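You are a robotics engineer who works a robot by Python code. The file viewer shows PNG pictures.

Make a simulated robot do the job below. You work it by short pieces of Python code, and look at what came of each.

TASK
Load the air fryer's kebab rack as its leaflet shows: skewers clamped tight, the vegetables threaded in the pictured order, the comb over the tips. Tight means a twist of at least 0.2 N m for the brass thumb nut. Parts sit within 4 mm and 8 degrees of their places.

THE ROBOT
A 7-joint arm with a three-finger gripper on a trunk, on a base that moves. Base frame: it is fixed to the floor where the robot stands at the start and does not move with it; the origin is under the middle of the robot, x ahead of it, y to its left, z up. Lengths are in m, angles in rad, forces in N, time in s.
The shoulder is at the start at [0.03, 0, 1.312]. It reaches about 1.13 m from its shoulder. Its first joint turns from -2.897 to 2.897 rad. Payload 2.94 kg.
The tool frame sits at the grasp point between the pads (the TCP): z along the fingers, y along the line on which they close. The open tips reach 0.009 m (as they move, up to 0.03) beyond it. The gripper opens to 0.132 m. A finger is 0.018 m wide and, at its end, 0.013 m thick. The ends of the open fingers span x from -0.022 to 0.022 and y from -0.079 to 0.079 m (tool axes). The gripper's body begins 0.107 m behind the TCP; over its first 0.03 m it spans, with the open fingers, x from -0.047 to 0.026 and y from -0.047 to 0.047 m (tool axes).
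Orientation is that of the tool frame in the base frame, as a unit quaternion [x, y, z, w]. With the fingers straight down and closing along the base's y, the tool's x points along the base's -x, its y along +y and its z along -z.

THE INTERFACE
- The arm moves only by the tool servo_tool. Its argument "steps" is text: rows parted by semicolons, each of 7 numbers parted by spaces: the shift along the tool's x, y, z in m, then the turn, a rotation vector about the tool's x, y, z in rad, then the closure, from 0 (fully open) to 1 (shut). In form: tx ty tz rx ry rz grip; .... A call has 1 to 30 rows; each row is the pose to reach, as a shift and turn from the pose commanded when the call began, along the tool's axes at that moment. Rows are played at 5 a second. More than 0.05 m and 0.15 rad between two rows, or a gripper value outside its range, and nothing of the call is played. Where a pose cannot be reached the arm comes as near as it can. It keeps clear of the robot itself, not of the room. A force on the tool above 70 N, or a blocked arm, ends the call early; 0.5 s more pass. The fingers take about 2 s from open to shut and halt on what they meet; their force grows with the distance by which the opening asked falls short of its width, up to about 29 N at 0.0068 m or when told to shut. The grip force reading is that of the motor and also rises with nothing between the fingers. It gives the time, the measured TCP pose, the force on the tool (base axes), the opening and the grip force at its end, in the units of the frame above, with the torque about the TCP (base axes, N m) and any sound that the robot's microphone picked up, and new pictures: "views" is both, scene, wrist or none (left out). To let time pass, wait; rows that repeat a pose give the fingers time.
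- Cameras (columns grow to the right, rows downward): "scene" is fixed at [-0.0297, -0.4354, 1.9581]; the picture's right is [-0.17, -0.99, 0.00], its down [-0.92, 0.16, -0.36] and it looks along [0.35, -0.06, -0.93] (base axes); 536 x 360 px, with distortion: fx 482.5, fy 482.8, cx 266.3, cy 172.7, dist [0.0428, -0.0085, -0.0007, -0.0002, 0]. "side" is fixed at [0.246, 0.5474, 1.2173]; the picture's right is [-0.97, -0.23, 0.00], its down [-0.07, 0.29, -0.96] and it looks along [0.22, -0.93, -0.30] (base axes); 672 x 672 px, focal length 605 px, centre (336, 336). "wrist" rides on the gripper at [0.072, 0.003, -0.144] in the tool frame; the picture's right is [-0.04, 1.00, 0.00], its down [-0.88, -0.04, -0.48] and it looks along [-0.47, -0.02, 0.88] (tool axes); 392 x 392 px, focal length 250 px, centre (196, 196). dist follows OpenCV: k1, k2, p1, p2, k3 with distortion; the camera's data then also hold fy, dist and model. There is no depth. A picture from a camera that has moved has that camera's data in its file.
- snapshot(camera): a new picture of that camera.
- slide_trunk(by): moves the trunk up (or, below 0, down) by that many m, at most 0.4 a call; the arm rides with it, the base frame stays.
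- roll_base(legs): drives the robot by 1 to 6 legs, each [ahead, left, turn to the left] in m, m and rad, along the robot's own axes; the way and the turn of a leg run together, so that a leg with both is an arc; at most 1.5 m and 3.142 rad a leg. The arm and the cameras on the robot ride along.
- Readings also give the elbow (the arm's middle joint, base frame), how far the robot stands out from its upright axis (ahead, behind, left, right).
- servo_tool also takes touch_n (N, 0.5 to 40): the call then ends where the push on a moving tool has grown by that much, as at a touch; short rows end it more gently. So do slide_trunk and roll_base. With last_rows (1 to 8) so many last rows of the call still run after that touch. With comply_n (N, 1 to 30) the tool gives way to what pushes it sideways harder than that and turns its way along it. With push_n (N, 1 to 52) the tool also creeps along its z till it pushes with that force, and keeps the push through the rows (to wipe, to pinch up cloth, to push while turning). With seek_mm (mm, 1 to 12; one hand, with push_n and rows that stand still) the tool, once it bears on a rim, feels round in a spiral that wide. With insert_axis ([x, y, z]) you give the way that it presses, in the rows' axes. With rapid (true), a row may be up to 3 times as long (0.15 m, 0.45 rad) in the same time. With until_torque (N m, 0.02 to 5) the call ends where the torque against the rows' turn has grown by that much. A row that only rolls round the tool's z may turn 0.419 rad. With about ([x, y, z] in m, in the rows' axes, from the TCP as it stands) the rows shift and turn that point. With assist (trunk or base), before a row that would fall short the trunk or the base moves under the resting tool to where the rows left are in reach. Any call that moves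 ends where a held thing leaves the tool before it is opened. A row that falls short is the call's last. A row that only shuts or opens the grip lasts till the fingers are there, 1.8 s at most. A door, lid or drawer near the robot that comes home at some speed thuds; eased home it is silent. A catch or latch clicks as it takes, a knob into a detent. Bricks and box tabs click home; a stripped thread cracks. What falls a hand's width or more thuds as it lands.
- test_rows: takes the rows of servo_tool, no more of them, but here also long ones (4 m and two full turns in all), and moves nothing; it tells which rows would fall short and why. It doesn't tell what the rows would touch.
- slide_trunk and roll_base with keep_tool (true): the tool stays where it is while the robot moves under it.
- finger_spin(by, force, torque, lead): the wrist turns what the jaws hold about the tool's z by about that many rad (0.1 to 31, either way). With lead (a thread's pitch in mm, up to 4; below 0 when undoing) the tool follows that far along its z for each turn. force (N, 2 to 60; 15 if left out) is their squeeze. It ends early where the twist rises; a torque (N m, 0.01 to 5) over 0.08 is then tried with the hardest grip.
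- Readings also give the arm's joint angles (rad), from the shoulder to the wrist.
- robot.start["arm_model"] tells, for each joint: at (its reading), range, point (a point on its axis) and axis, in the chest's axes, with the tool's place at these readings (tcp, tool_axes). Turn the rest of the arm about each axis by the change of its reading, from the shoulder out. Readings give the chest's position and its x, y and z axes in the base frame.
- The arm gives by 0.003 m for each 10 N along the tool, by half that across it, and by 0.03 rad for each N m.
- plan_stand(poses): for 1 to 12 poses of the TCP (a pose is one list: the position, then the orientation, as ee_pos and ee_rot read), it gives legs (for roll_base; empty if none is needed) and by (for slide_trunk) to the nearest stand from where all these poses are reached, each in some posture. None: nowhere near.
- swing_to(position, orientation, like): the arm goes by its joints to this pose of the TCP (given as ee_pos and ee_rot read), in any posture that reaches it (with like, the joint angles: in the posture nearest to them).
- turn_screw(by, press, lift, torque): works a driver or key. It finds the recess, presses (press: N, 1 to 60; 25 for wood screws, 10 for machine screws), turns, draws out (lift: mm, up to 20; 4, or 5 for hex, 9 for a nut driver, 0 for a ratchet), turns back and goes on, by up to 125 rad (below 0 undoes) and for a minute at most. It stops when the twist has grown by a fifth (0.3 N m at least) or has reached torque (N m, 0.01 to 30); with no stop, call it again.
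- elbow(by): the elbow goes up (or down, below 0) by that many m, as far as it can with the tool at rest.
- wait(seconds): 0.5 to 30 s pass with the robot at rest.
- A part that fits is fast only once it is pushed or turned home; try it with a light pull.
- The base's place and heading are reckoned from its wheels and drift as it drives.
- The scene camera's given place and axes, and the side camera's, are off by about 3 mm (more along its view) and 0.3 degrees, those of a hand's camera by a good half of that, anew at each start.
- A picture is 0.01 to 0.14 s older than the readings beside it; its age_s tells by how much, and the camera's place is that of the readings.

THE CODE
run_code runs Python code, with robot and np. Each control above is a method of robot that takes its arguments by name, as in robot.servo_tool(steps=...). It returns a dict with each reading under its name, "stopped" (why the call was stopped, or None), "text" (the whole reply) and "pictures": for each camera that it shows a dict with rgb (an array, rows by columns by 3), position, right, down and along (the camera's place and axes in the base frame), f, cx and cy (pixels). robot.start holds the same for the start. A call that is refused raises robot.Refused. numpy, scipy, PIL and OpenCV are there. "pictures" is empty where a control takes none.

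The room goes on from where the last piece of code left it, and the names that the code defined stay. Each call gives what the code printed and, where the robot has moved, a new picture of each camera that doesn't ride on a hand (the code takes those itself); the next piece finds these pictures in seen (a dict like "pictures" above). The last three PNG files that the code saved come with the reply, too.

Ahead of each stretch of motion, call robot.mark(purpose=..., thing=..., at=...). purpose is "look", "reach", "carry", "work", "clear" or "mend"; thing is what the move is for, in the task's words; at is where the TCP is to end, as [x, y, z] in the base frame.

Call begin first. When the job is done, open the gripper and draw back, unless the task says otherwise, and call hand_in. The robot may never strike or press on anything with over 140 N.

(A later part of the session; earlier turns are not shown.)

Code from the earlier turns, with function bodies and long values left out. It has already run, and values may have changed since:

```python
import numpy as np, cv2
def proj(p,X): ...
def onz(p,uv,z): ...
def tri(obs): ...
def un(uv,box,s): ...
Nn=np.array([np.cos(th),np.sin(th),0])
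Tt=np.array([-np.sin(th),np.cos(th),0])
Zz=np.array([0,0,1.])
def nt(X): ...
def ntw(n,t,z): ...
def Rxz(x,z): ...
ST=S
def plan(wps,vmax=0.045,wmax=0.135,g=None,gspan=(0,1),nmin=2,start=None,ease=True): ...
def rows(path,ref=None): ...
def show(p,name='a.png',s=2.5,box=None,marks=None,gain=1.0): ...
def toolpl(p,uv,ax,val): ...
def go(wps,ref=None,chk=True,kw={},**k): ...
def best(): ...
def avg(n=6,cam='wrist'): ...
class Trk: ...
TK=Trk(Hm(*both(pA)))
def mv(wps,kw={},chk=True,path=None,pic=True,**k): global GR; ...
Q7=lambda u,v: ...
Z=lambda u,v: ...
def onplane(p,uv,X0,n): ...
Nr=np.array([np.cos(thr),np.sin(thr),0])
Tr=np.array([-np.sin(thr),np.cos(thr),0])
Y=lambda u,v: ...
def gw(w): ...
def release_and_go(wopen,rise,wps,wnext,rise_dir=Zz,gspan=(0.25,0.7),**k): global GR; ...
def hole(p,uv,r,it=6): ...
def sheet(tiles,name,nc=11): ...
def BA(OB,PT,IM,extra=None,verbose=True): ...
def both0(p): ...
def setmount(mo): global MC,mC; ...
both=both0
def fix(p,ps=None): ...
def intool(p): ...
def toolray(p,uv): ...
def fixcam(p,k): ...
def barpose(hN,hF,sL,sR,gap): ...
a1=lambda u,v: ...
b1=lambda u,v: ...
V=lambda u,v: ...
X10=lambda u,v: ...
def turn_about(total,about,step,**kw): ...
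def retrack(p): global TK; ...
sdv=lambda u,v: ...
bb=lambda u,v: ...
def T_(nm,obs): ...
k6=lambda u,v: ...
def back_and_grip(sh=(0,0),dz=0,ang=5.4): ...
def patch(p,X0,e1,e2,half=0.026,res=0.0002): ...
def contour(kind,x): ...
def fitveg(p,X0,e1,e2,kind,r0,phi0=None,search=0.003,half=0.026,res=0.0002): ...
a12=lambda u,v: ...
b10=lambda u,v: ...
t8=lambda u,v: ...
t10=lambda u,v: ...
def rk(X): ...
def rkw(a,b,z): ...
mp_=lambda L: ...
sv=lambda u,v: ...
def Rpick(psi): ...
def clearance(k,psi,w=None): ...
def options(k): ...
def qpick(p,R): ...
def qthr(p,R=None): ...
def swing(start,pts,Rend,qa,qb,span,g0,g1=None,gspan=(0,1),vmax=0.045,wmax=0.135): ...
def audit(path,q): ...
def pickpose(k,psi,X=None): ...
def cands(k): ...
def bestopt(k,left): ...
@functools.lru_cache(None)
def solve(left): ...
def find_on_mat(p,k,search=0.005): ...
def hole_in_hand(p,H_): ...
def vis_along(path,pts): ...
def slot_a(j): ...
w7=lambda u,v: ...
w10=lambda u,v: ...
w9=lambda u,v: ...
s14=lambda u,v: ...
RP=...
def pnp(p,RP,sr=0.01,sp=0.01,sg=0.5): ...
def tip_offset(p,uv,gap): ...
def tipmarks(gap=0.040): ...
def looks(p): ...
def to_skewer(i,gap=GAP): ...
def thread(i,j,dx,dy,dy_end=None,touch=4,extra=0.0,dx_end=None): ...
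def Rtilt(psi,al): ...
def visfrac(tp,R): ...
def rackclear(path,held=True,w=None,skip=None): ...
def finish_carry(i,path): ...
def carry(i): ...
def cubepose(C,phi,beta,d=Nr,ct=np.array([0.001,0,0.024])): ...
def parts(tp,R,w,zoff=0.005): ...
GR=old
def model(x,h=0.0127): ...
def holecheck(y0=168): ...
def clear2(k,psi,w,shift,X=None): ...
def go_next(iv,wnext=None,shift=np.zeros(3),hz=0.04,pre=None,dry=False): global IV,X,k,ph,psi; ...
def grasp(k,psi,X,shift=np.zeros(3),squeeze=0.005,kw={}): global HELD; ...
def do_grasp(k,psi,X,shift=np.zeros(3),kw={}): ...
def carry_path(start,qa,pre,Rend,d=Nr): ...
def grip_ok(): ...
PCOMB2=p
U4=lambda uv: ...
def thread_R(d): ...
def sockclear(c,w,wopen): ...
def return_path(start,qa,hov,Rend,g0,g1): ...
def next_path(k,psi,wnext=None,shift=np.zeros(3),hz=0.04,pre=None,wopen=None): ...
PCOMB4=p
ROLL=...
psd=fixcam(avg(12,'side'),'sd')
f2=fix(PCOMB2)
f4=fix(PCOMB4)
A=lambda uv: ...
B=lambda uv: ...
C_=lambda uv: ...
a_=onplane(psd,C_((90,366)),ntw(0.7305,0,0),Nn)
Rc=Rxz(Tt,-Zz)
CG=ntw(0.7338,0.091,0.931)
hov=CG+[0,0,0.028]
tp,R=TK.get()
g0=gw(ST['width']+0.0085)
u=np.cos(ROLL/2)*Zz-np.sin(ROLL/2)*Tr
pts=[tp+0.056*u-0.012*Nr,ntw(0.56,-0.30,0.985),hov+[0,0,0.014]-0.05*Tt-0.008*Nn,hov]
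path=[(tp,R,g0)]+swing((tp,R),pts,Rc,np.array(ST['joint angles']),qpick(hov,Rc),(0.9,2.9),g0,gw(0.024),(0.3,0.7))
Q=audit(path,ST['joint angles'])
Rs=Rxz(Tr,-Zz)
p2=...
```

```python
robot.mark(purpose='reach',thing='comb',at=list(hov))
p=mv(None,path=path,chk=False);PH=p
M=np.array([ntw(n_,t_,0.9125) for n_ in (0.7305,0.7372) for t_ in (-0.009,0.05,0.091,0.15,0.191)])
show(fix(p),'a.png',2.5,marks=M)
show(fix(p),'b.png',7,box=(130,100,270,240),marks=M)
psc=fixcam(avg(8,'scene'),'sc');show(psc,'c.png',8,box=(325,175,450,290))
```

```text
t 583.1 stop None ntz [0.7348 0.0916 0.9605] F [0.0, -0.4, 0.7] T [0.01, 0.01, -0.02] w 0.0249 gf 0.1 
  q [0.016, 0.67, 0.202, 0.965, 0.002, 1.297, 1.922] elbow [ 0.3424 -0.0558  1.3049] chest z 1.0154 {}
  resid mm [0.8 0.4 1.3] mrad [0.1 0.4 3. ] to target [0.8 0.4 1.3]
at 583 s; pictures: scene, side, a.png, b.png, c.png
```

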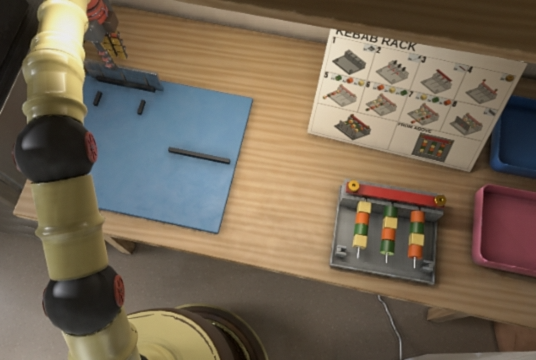

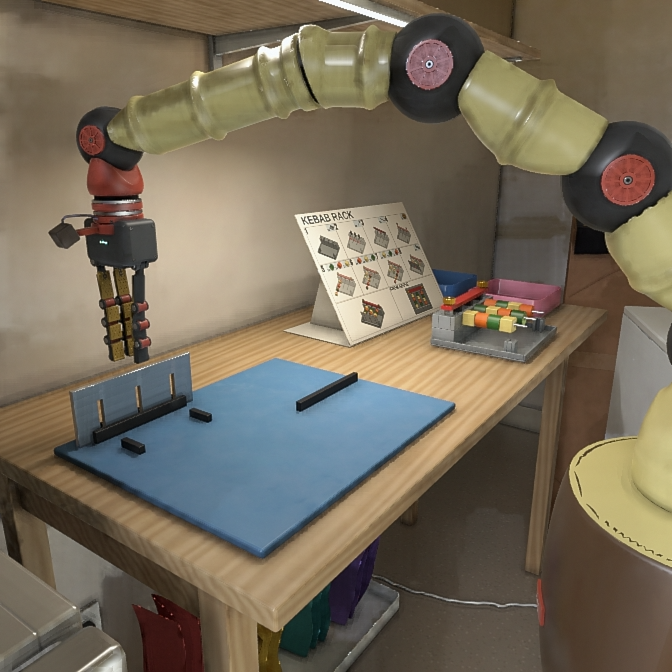

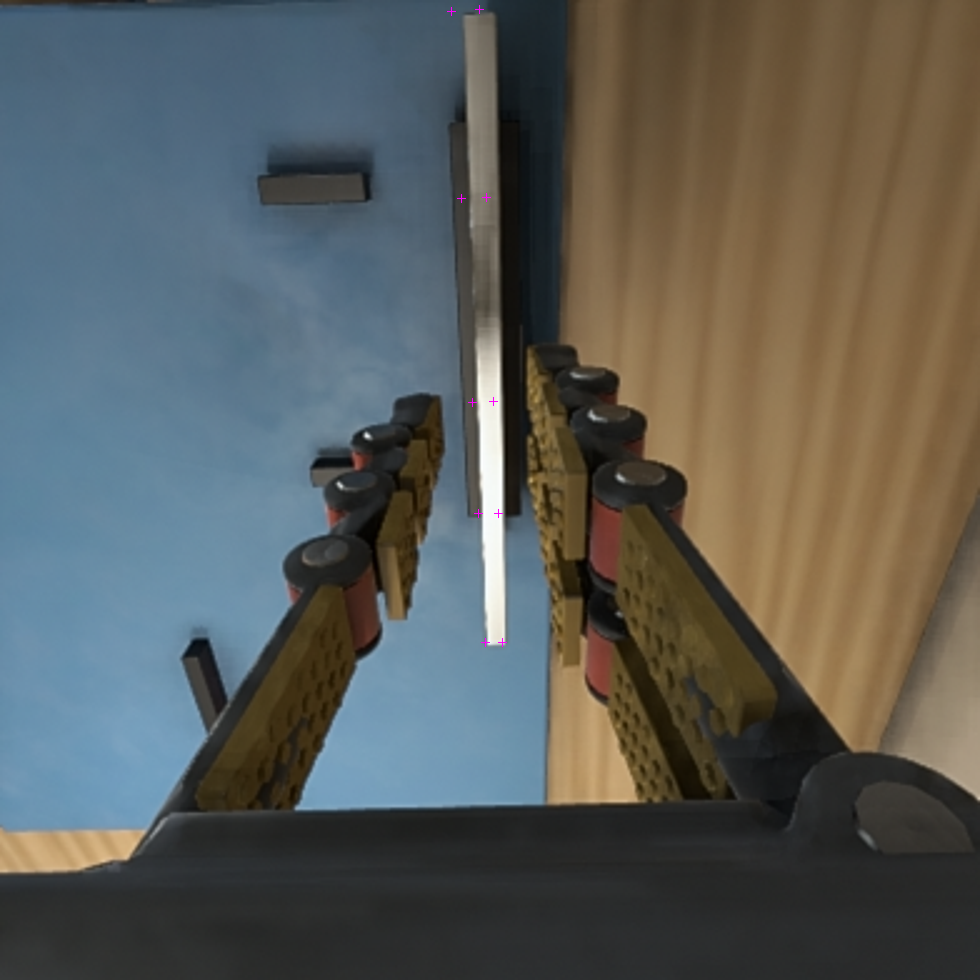

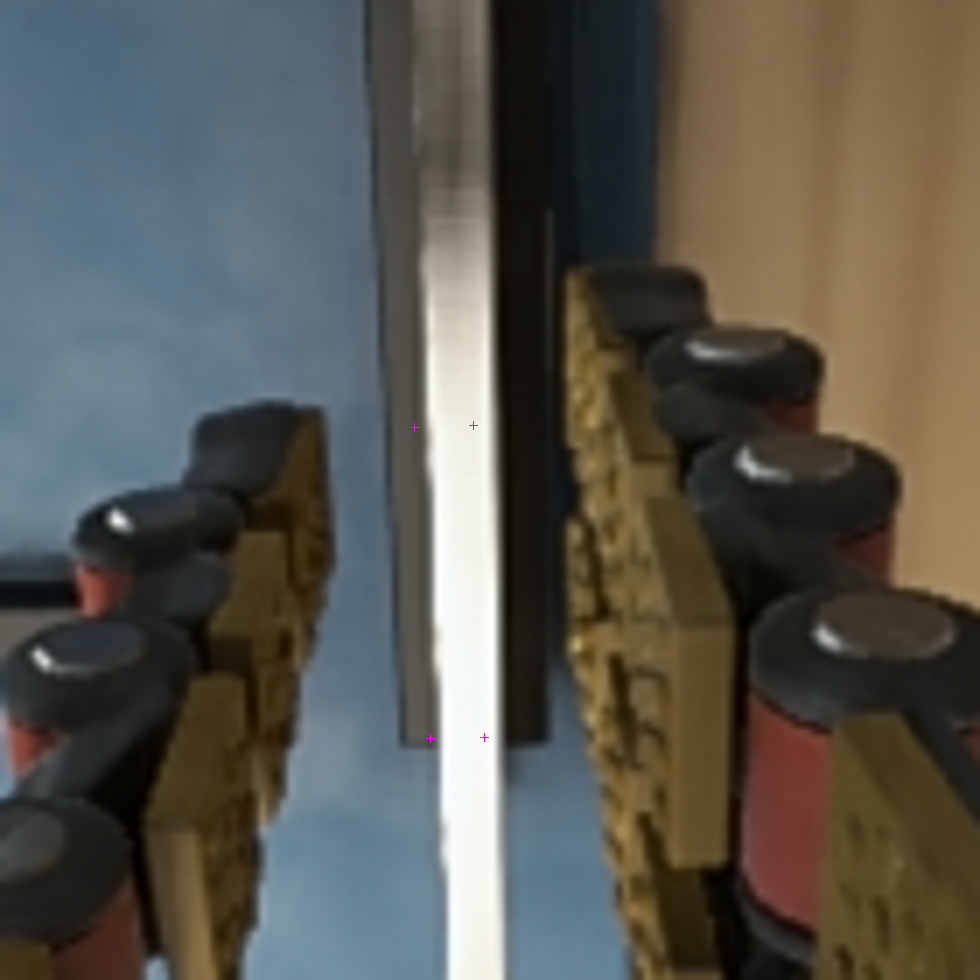

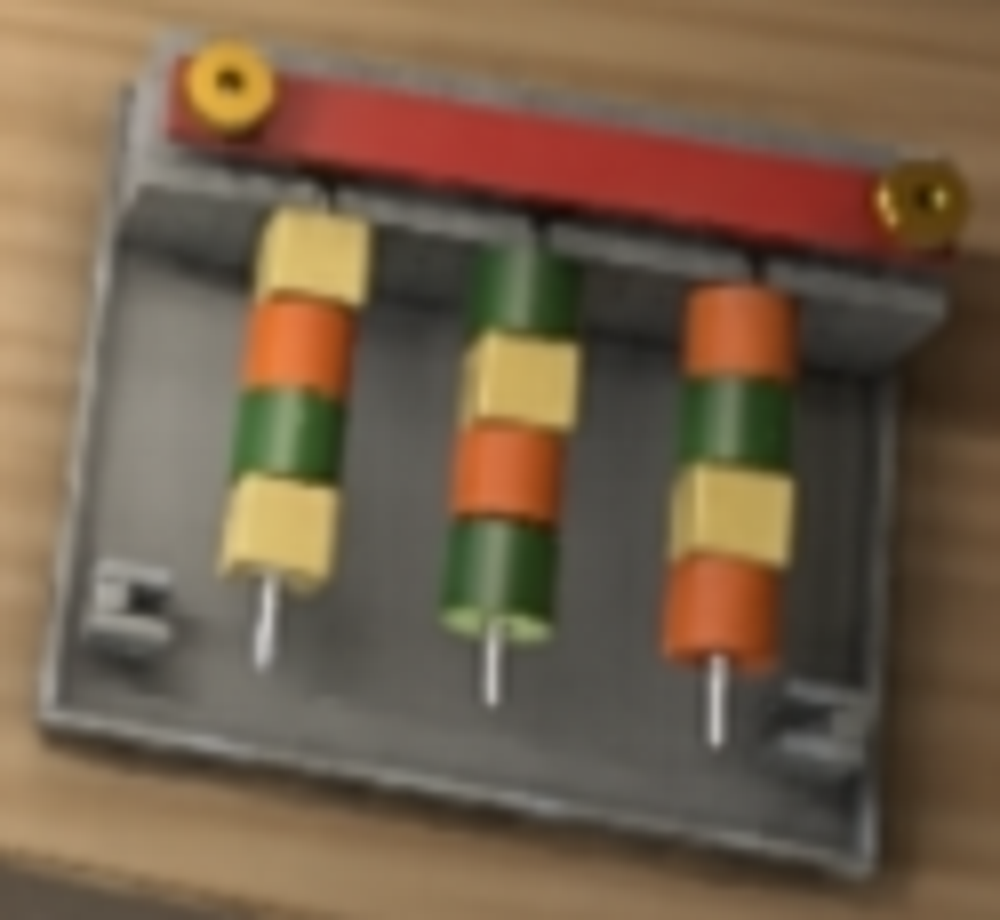

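```python
pf=fix(PH);g=PH['rgb'].astype(float).mean(2)
def edges_row(g,y,x0,x1):
    r=g[y,x0:x1];d=np.diff(r);i=d.argmax();j=d.argmin()
    def sub(d,i):
        w=np.abs(d[max(i-1,0):i+2]);xs=np.arange(max(i-1,0),max(i-1,0)+len(w));s_=np.sign(d[i]);w=np.clip(s_*d[max(i-1,0):i+2],0,None);return (w*xs).sum()/w.sum()+0.5+x0
    return sub(d,i),sub(d,j)
L_=[]
for y in (10,20,30,40,60,80,140,160,180,200,220,240,252):
    a_,b_=edges_row(g,y,180,207);A_=nt(onz(pf,(a_,y),0.9125));B_=nt(onz(pf,(b_,y),0.9125));L_.append((A_[1],A_[0],B_[0]))
L_=np.array(L_);print(L_.round(4));cf=np.polyfit(L_[:,0]-0.091,L_[:,1:].mean(1),1);print('yaw',cf,'thick',(L_[:,2]-L_[:,1]).mean())
print(g[2:10,192].round(),g[254:263,198].round())
for z in (0.911,0.9125,0.914):print(z,nt(onz(pf,un((480,14),(0,0),2.5),z)),nt(onz(pf,un((496,646),(0,0),2.5),z)))
print('rails',[nt(onz(pf,un(uv,(0,0),2.5),0.848)).round(4) for uv in [(449,123),(520,121),(468,517),(521,516)]])
print('tcp meas',nt(both(PH)[0]),'tk',nt(TK.get()[0]))
```

```text
[[ 0.1879  0.7333  0.7409]
 [ 0.1829  0.7334  0.7409]
 [ 0.1777  0.7333  0.7409]
 [ 0.1724  0.7331  0.7408]
 [ 0.1612  0.7328  0.7406]
 [ 0.1491  0.7327  0.7407]
 [ 0.1075  0.7323  0.7399]
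 [ 0.0914  0.732   0.7398]
 [ 0.074   0.7318  0.7397]
 [ 0.055   0.7318  0.7392]
 [ 0.0343  0.7313  0.7386]
 [ 0.0116  0.731   0.7385]
 [-0.0031  0.7313  0.7382]]
yaw [0.0132 0.7359] thick 0.007585622367514118
[ 75.  73.  75.  85.  99.  99.  99. 100.] [225. 225. 228. 210. 138. 130. 136. 136. 136.]
0.911 [0.7374 0.1903 0.911 ] [ 0.7346 -0.0124  0.911 ]
0.9125 [0.7374 0.1901 0.9125] [ 0.7347 -0.011   0.9125]
0.914 [0.7374 0.1899 0.914 ] [ 0.7347 -0.0097  0.914 ]
rails [array([0.7246, 0.1702, 0.848 ]), array([0.7493, 0.1699, 0.848 ]), array([0.7225, 0.0103, 0.848 ]), array([0.7475, 0.01  , 0.848 ])]
tcp meas [0.7346 0.0914 0.9603] tk [0.734  0.091  0.9595]
at 583 s; pictures: none, as the robot has not moved
```

```python
dc=Tt+0.0132*Nn;dc/=np.linalg.norm(dc);Rc=Rxz(dc,-Zz);CG=ntw(0.7353,0.0897,0.9307)
path=plan([(CG,Rc)],start=TK.get(),vmax=0.012)+[(CG,Rc,1.0)]
robot.mark(purpose='reach',thing='comb',at=list(CG))
p=mv(None,path=path,chk=False);PG=p
show(p,'a.png',2.5)
psd=fixcam(avg(8,'side'),'sd');show(psd,'b.png',6,box=(60,320,205,460))
```

```text
t 585.4 stop None ntz [0.7353 0.0897 0.9287] F [-0.8, -0.8, -0.6] T [0.08, -0.03, -0.01] w 0.0079 gf 29.4 
  q [0.017, 0.675, 0.23, 0.988, -0.002, 1.237, 1.937] elbow [ 0.3495 -0.0551  1.2947] chest z 1.0154 {}
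  resid mm [-0.4  0.1 -2.4] mrad [-0.7 -3.7 -1.1] to target [-0.4  0.1 -2.4]
at 585 s; pictures: scene, side, a.png, b.png
```

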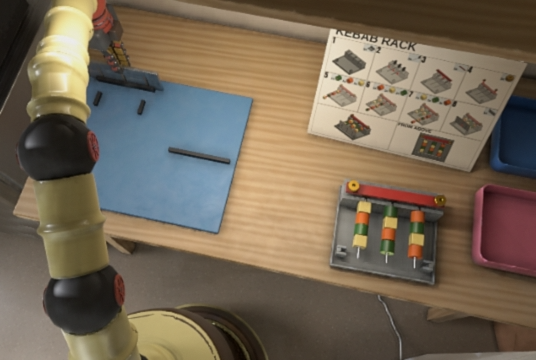

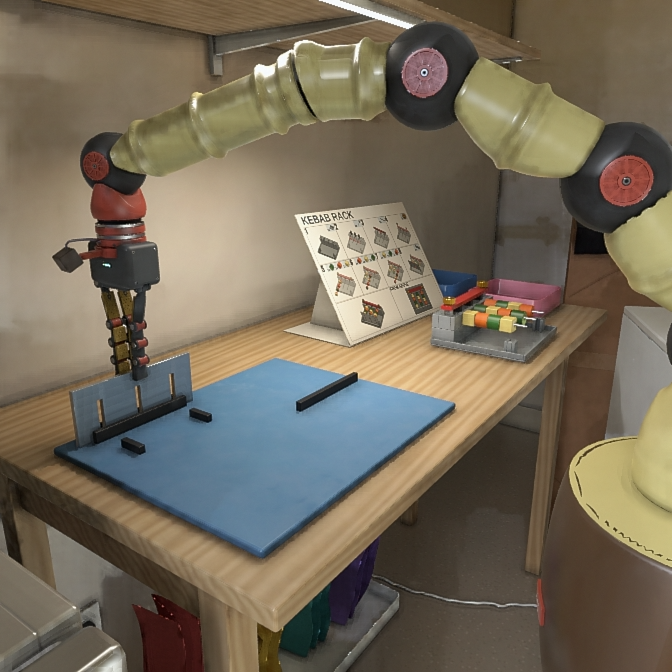

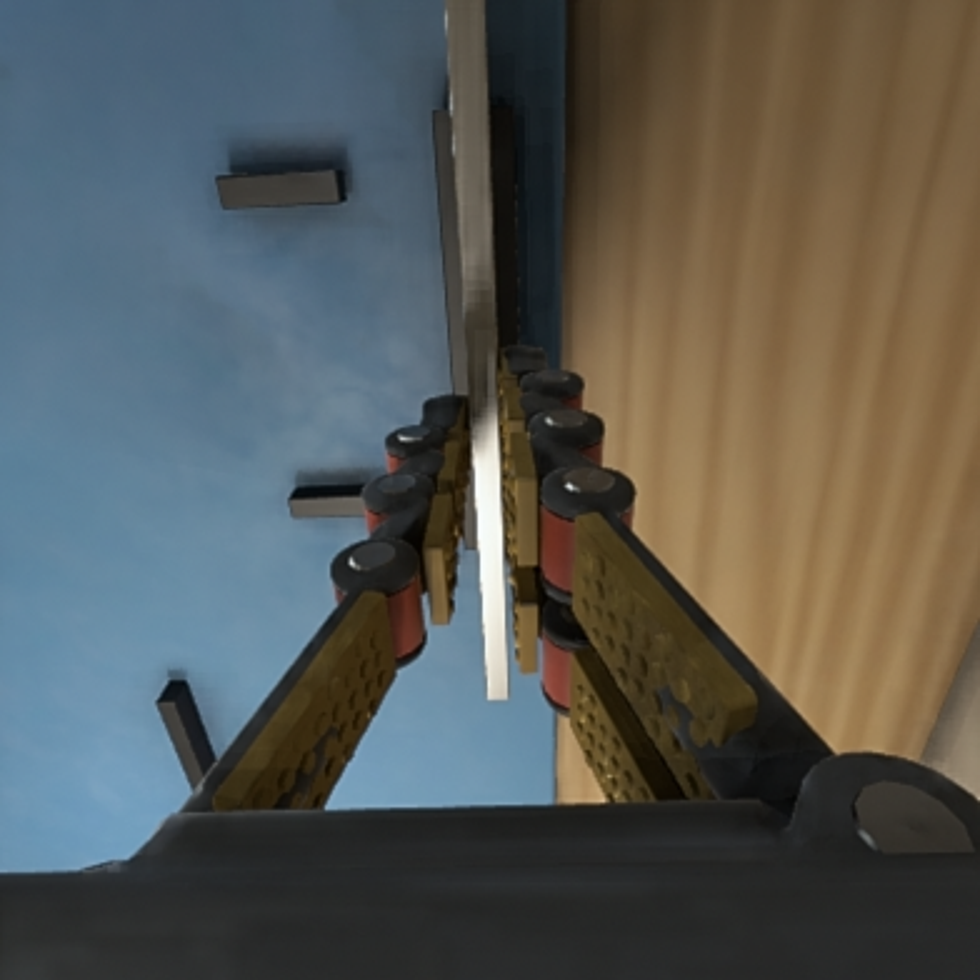

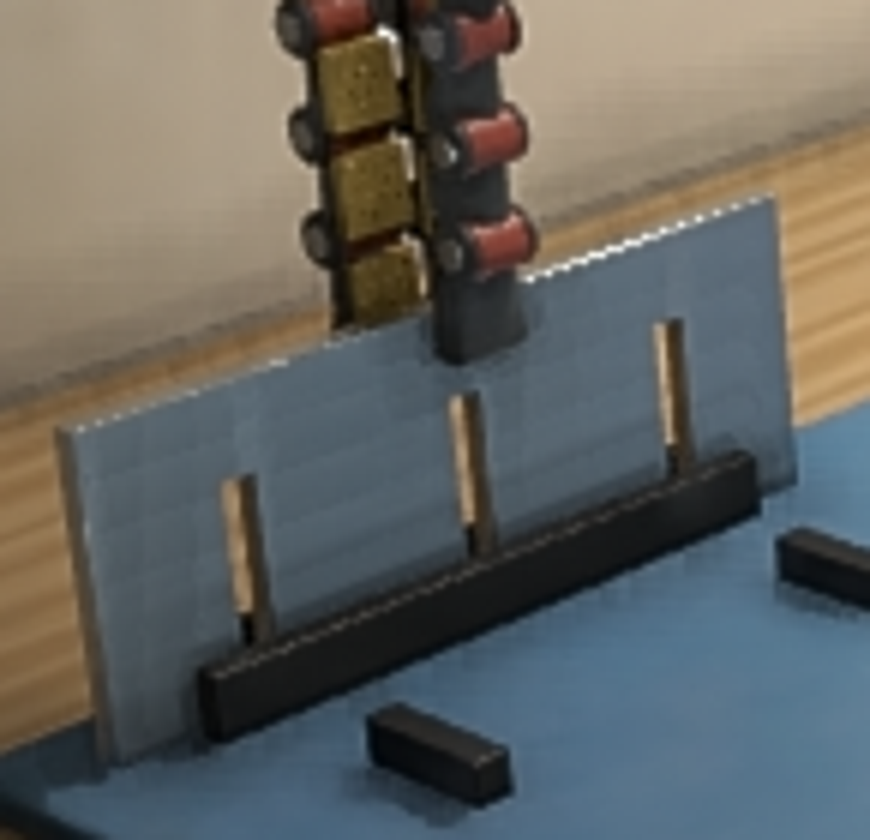

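```python
PG=avg(10);q=intool(PG);g=PG['rgb'].astype(float).mean(2)
print(g[276:284,199].round())
for zt in (0.015,0.0165,0.018):print(zt,toolpl(q,un((497.5,699.5),(0,0),2.5),2,zt) if False else onplane(q,un((497.5,699.5),(0,0),2.5),np.array([0,0,zt]),Zz))
def tl(q,uv,z):return onplane(q,uv,np.array([0,0,z]),Zz)
def combline(P,zt):
    q=intool(P);g=P['rgb'].astype(float).mean(2);L_=[]
    for y in (50,60,70,80,90,230,240,250,260,270,276):
        c0=int(proj(q,np.array([tl(q,(196,y),zt)*[1,0,1]]))[0][0]);a_,b_=edges_row(g,y,c0-(11 if y<150 else 7),c0+(13 if y<150 else 9));A_=tl(q,(a_,y),zt);B_=tl(q,(b_,y),zt);L_.append((A_[0],A_[1],B_[1]))
    L_=np.array(L_);cf=np.polyfit(L_[:,0],L_[:,1:].mean(1),1);print((L_*1000).round(1).tolist(),'slope,off',cf);return cf
cf=combline(PG,0.0165)
show(PG,'a.png',12,box=(160,25,225,105),gain=2.2)
show(PG,'b.png',12,box=(170,190,220,290),gain=1.2)
```

```text
[206. 205. 206. 191. 139. 136. 140. 141.]
0.015 [-0.0968  0.0003  0.015 ]
0.0165 [-0.0984  0.0002  0.0165]
0.018 [-0.1     0.0002  0.018 ]
[[74.5, -3.7, 4.4], [69.7, -4.1, 4.2], [64.8, -3.6, 4.1], [59.7, -3.5, 4.3], [54.4, -3.6, 4.2], [-45.3, -3.5, 3.7], [-55.0, -3.2, 3.9], [-65.2, -3.2, 3.7], [-75.8, -3.4, 3.8], [-87.1, -3.1, 3.8], [-94.1, -3.3, 3.6]] slope,off [0.0002 0.0003]
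at 585 s; pictures: a.png, b.png
```

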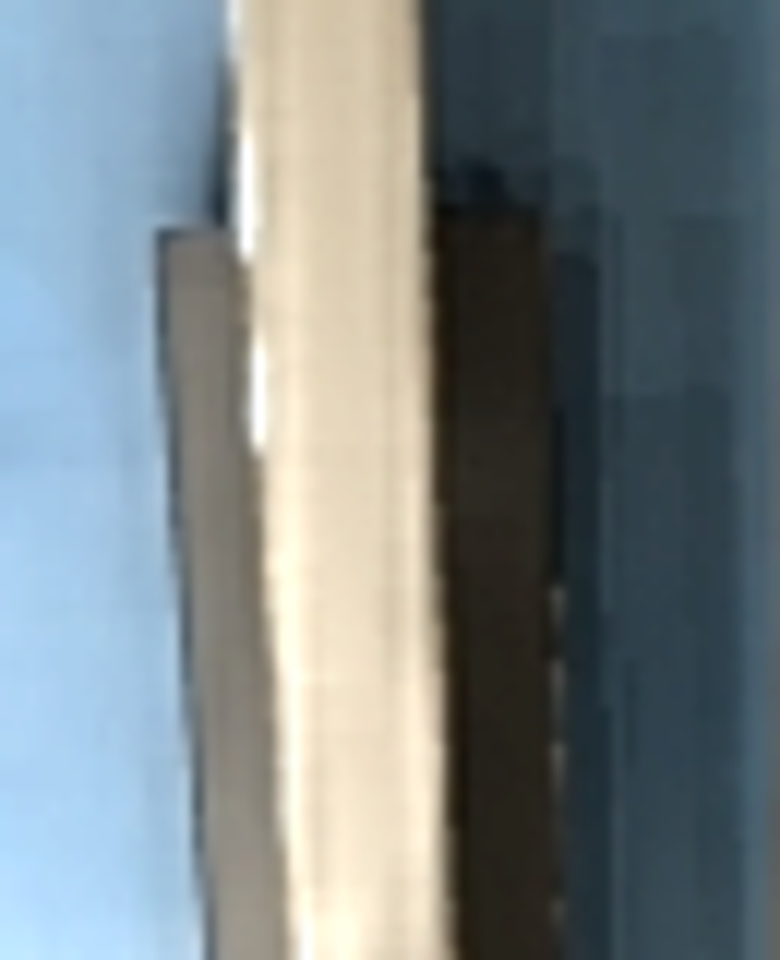

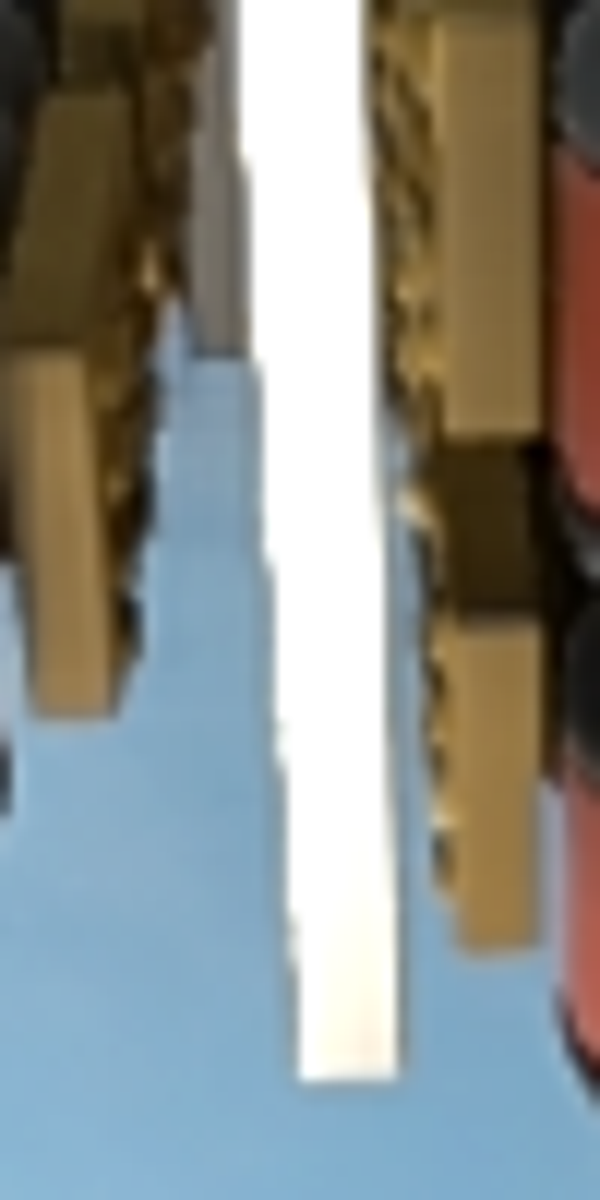

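```python
ZTT=0.0175
print([(tl(q,uv,ZTT+0.0645)*1000).round(1) for uv in [un((160,230),(160,25),12),un((545,208),(160,25),12),un((192,355),(170,190),12)]])
tp,R=TK.get();Rs=Rxz(Tr,-Zz);AC=-0.1388
hovc=rkw(AC,0,0.898+ZTT+0.080)
path=plan([(tp+[0,0,0.030],R),(ntw(0.66,0.0,0.978),None),(ntw(0.50,-0.27,1.008),None),(rkw(AC,0.10,1.012),Rs),(hovc,Rs)],start=(tp,R))
path=[(tp+[0,0,0.006],R,GR),(tp+[0,0,0.017],R,GR)]+[x for x in path if x[0][2]>tp[2]+0.022]
Q=audit(path,ST['joint angles'])
for (p_,R_,g_) in path: print(nt(p_).round(3),rk(p_).round(3),round(p_[2]-ZTT-0.08,3))
print(robot.test_rows(steps=rows(path,TK.get()))['text'])
```

```text
[array([ 81.2, -12.7,  82. ]), array([81.4, 11.7, 82. ]), array([-78.7, -12.6,  82. ])]
rows 22 shelf 0.106 ikerr 0.0 qend [1.29 0.22 0.36 1.43 0.01 1.13 0.63] maxdq [0.09 0.12 0.05 0.13 0.   0.05 0.1 ]
  wrist dist min 0.532 wrist z min 1.204 qmin [ 0.02 -0.11  0.22  0.97  0.    1.07  0.63] qmax [1.29 0.68 0.41 1.77 0.01 1.27 1.93]
  low z [0.896 0.907 0.931 0.934 0.938 0.944 0.949 0.954 0.959 0.963 0.966 0.968 0.969 0.97  0.97  0.971 0.972 0.972 0.972 0.967 0.959 0.955]
[0.735 0.09  0.936] [0.216 0.719 0.936] 0.839
[0.735 0.09  0.947] [0.216 0.719 0.947] 0.85
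[0.714 0.066 0.971] [0.194 0.695 0.971] 0.873
[0.686 0.033 0.974] [0.165 0.663 0.974] 0.877
[ 0.659 -0.002  0.978] [0.137 0.629 0.978] 0.881
[ 0.634 -0.037  0.984] [0.112 0.595 0.984] 0.886
[ 0.61  -0.073  0.989] [0.087 0.559 0.989] 0.891
[ 0.587 -0.11   0.994] [0.064 0.523 0.994] 0.897
[ 0.565 -0.147  0.999] [0.041 0.486 0.999] 0.901
[ 0.544 -0.185  1.003] [0.019 0.449 1.003] 0.905
[ 0.523 -0.223  1.006] [-0.003  0.411  1.006] 0.908
[ 0.504 -0.262  1.008] [-0.023  0.372  1.008] 0.91
[ 0.484 -0.301  1.009] [-0.043  0.334  1.009] 0.911
[ 0.464 -0.339  1.01 ] [-0.065  0.296  1.01 ] 0.912
[ 0.443 -0.377  1.01 ] [-0.086  0.258  1.01 ] 0.913
[ 0.424 -0.417  1.011] [-0.106  0.219  1.011] 0.914
[ 0.408 -0.457  1.012] [-0.123  0.179  1.012] 0.914
[ 0.397 -0.499  1.012] [-0.135  0.137  1.012] 0.914
[ 0.394 -0.542  1.012] [-0.139  0.094  1.012] 0.914
[ 0.394 -0.586  1.007] [-0.14   0.051  1.007] 0.909
[ 0.395 -0.622  0.999] [-0.139  0.015  0.999] 0.901
[ 0.396 -0.637  0.995] [-0.139  0.     0.995] 0.898
every row is in reach
at 585 s; pictures: scene, side
```

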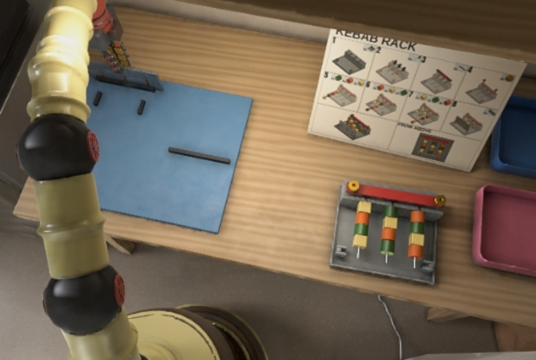

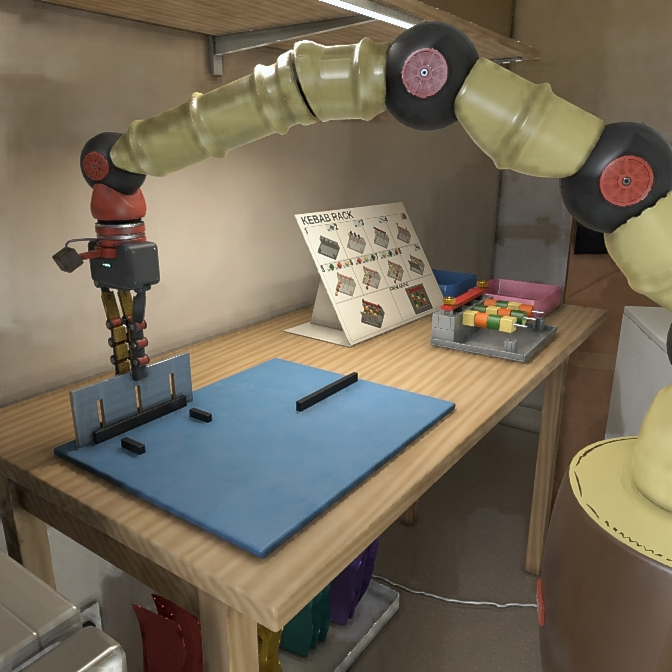

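```python
path=path[:2]+[(tp+[0,0,0.031],R,GR)]+path[2:]
robot.mark(purpose='carry',thing='comb to the skewer tips',at=list(hovc))
p=mv(None,path=path,chk=False);PHC=avg(10)
show(PHC,'a.png',2.5)
psd=fixcam(avg(12,'side'),'sd');show(psd,'b.png',8,box=(455,255,580,375))
psc=fixcam(avg(12,'scene'),'sc');show(psc,'c.png',7,box=(320,175,460,315))
```

```text
t 591.3 stop None ntz [ 0.3964 -0.6387  0.9958] F [0.0, -0.2, -2.5] T [-0.01, 0.01, 0.02] w 0.0079 gf 29.2 
  q [1.276, 0.197, 0.36, 1.447, 0.0, 1.131, 0.644] elbow [ 0.148  -0.326   1.4007] chest z 1.0139 {}
  resid mm [-0.  -2.3  0.2] mrad [-1.9 -2.   2.4] to target [-0.  -2.3  0.2]
at 591 s; pictures: scene, side, a.png, b.png, c.png
```

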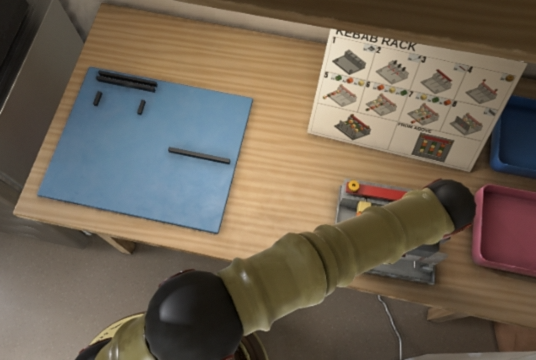

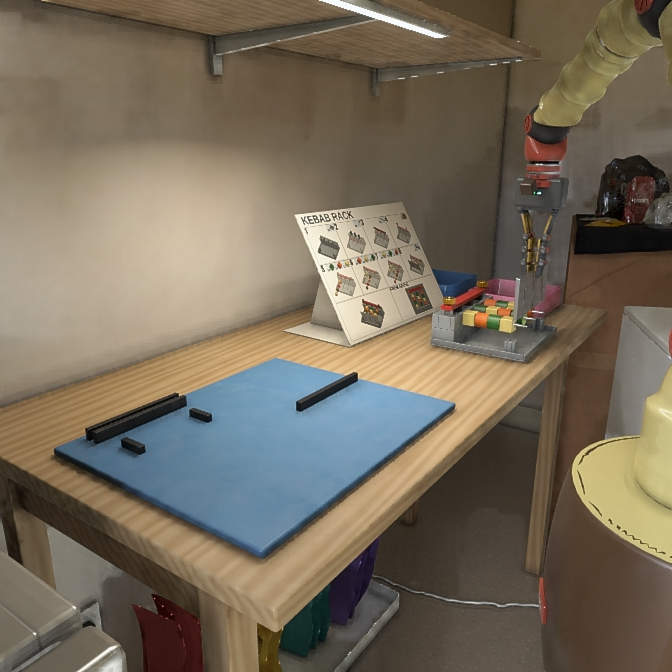

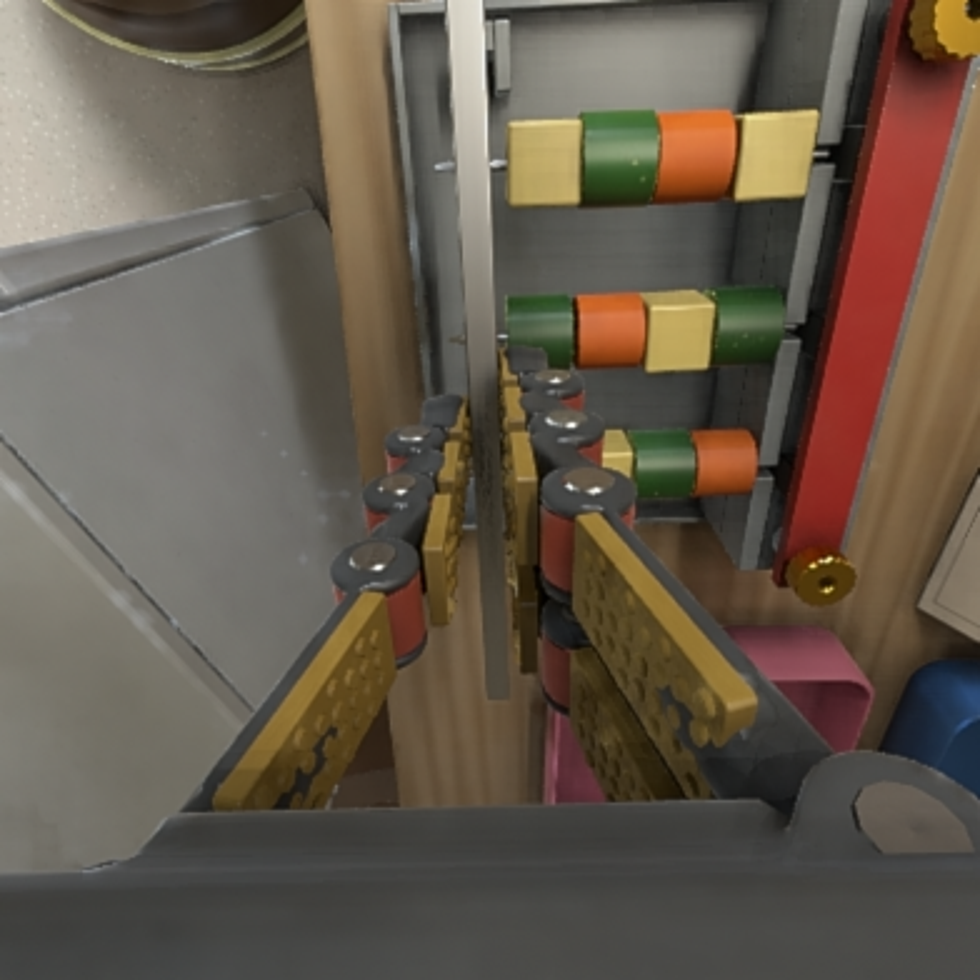

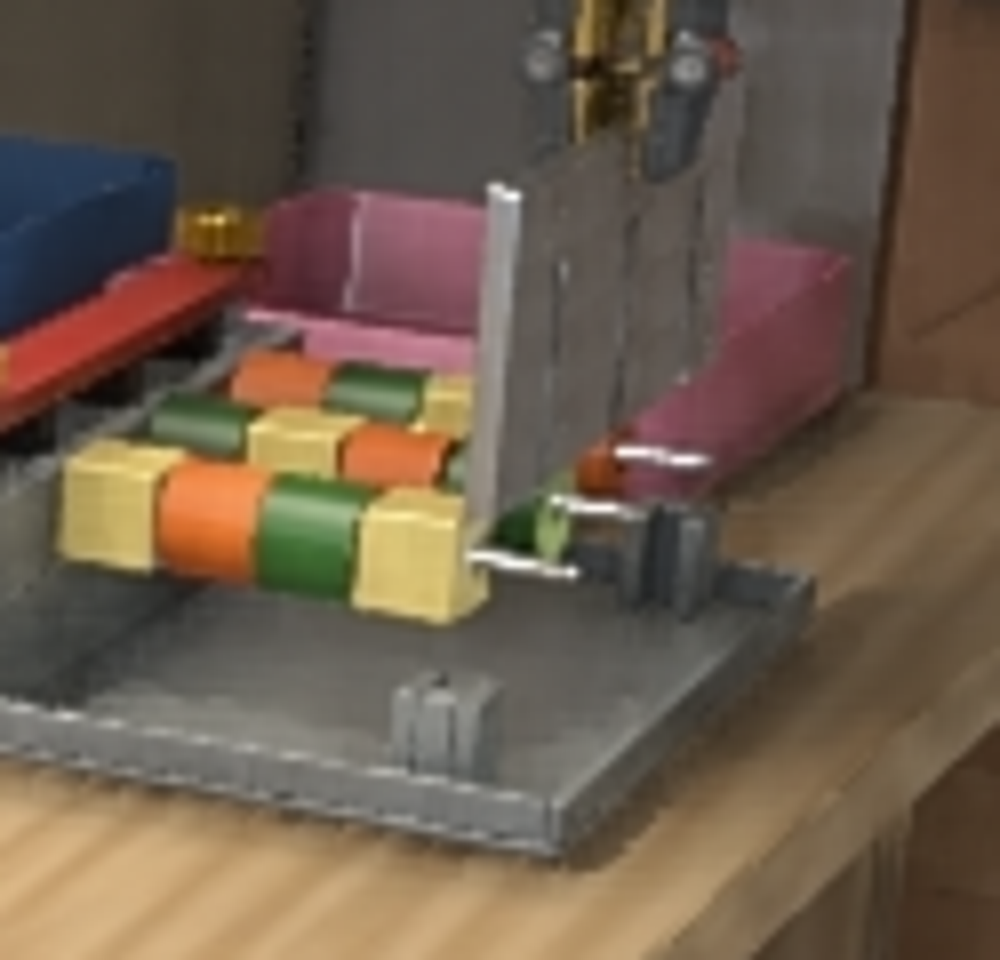

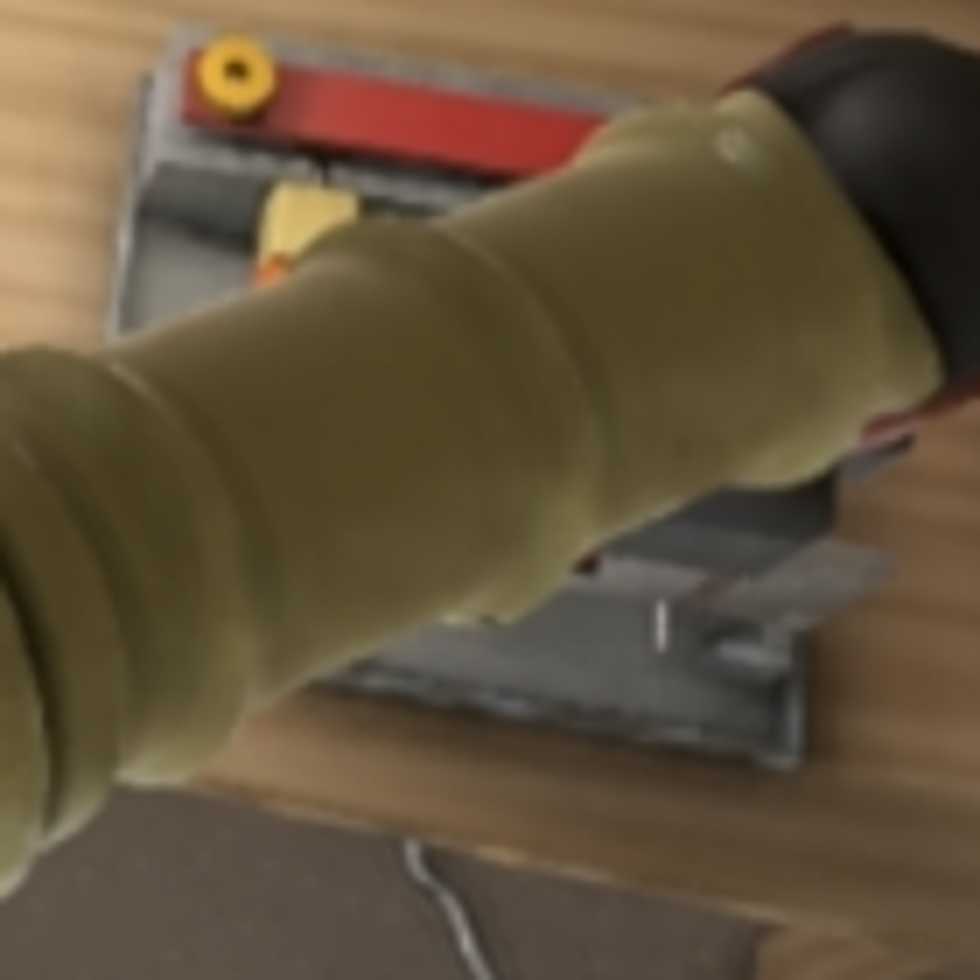

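```python
q=intool(PHC)
cf=combline(PHC,0.017) if False else None
show(PHC,'a.png',12,box=(150,0,230,85),gain=1.3)
show(PHC,'b.png',12,box=(160,115,240,195),gain=1.5)
show(PHC,'c.png',10,box=(160,180,240,290),gain=1.5)
print(RP if 'RP' in globals() else None)
```

```text
[(array([ 0.2864, -0.6688,  0.887 ]), (151.71428571428572, 78.14285714285714)), (array([ 0.2063, -0.8865,  0.887 ]), (338.0, 67.85714285714286)), (array([ 0.3004, -0.6931,  0.921 ]), (163.14285714285714, 40.57142857142857)), (array([ 0.2327, -0.877 ,  0.921 ]), (324.2857142857143, 32.714285714285715)), (array([ 0.1421, -0.673 ,  0.877 ]), (194.0, 130.28571428571428)), (array([ 0.1209, -0.7315,  0.877 ]), (268.2857142857143, 126.57142857142857)), (array([ 0.1001, -0.7891,  0.877 ]), (339.1428571428571, 123.71428571428571)), (array([ 0.0956, -0.8175,  0.8525]), (356.35, 143.35)), (array([ 0.0885, -0.8368,  0.8525]), (379.25, 142.25)), (array([ 0.1153, -0.8248,  0.8525]), (346.75, 134.05)), (array([ 0.1769, -0.6573,  0.8525]), (169.88888888888889, 141.33333333333334)), (array([ 0.1572, -0.65  ,  0.8525]), (169.66666666666666, 151.55555555555554)), (array([ 0.2678, -0.7195,  0.887 ]), (194.0, 75.0)), (array([ 0.2463, -0.7776,  0.887 ]), (243.71428571428572, 72.14285714285714)), (array([ 0.2249, -0.8358,  0.887 ]), (293.57142857142856, 69.57142857142857))]
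at 591 s; pictures: a.png, b.png, c.png
```

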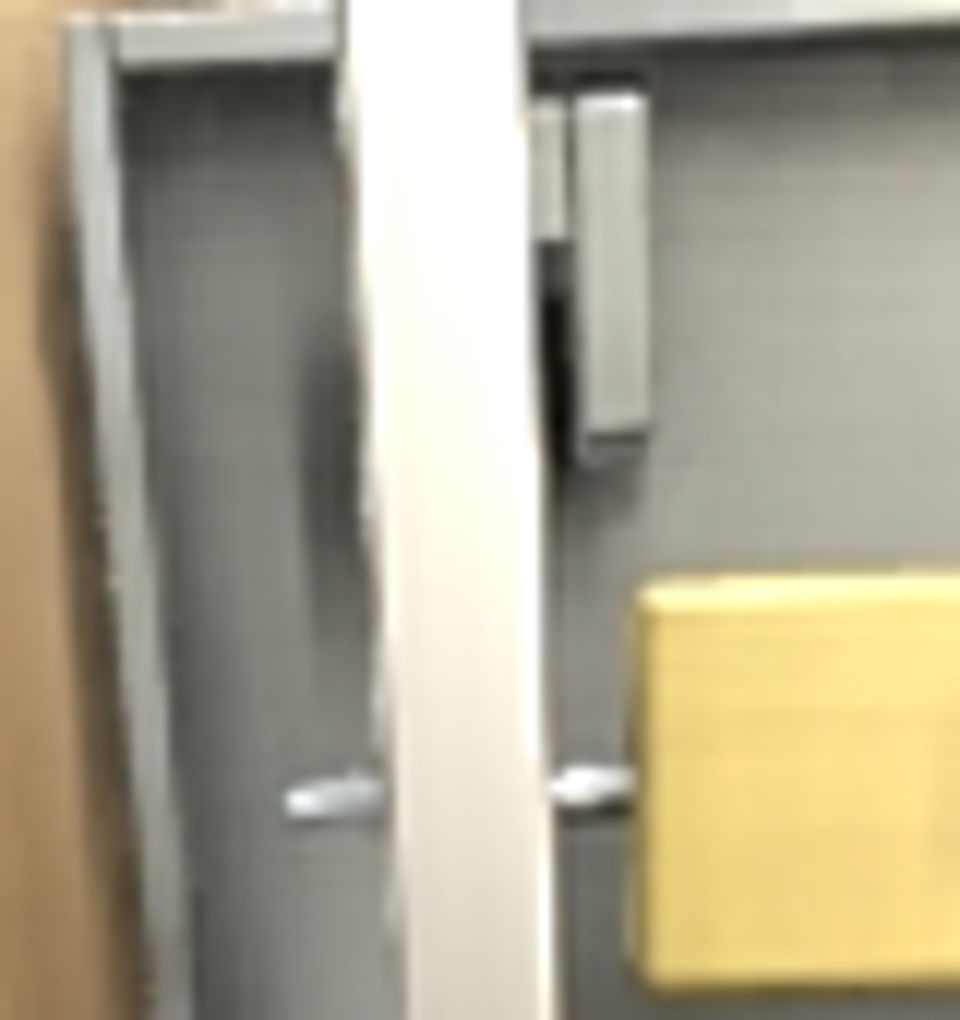

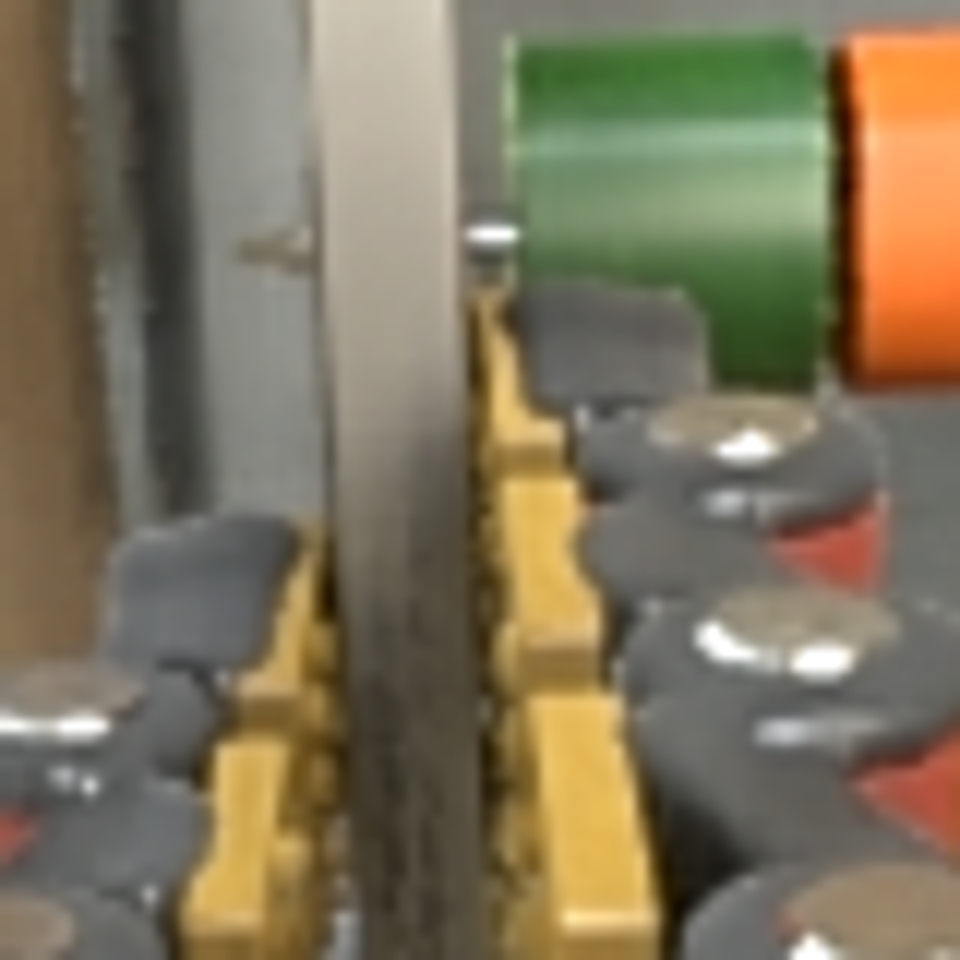

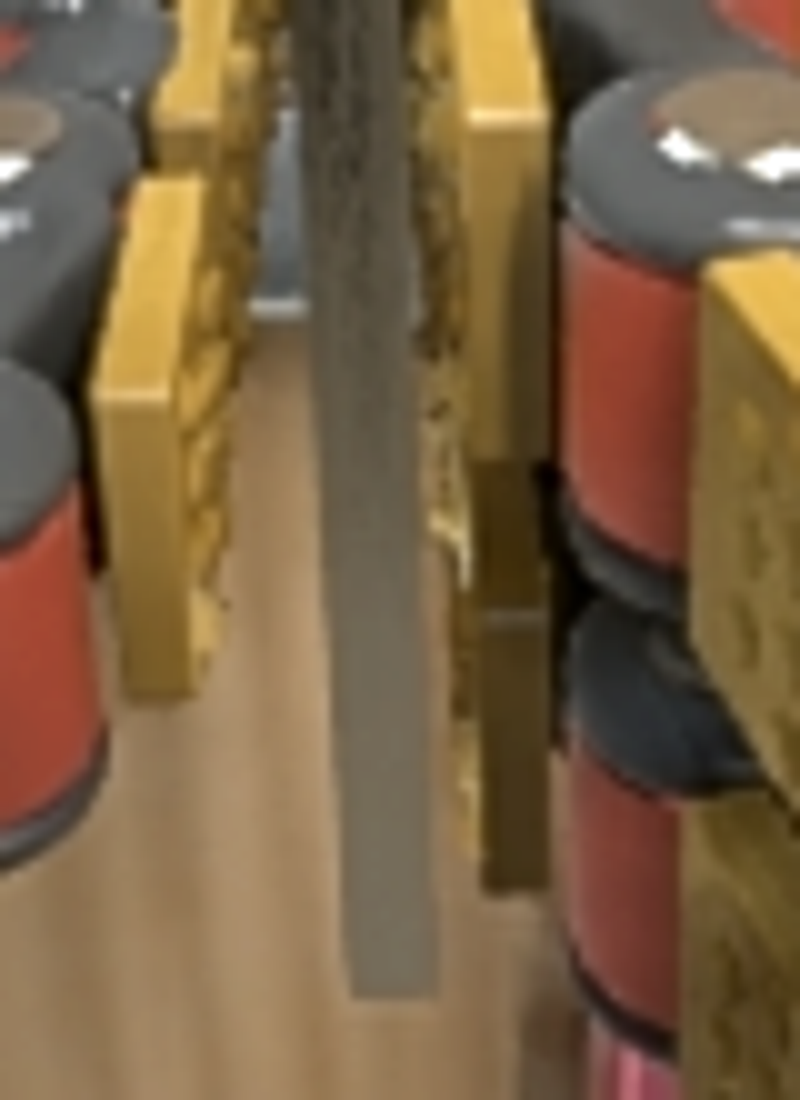

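```python
import inspect
PHC=avg(16);q=intool(PHC)
show(q,'a.png',2.5)
show(q,'b.png',12,box=(150,0,240,80))
show(q,'c.png',10,box=(155,170,245,290))
print(PHC['pose'],nt(PHC['pose'][0]))
mp,mR=both(PHC);print(rk(mp),mR)
```

```text
(array([ 0.136 , -0.7393,  0.9958]), array([[ 0.3427,  0.9394,  0.0011],
       [ 0.9394, -0.3427, -0.0016],
       [-0.0011,  0.0016, -1.    ]])) [ 0.3964 -0.6387  0.9958]
[-0.1389 -0.0023  0.9957] [[ 0.343   0.9393  0.0011]
 [ 0.9393 -0.343  -0.0025]
 [-0.0019  0.0019 -1.    ]]
at 591 s; pictures: a.png, b.png, c.png
```

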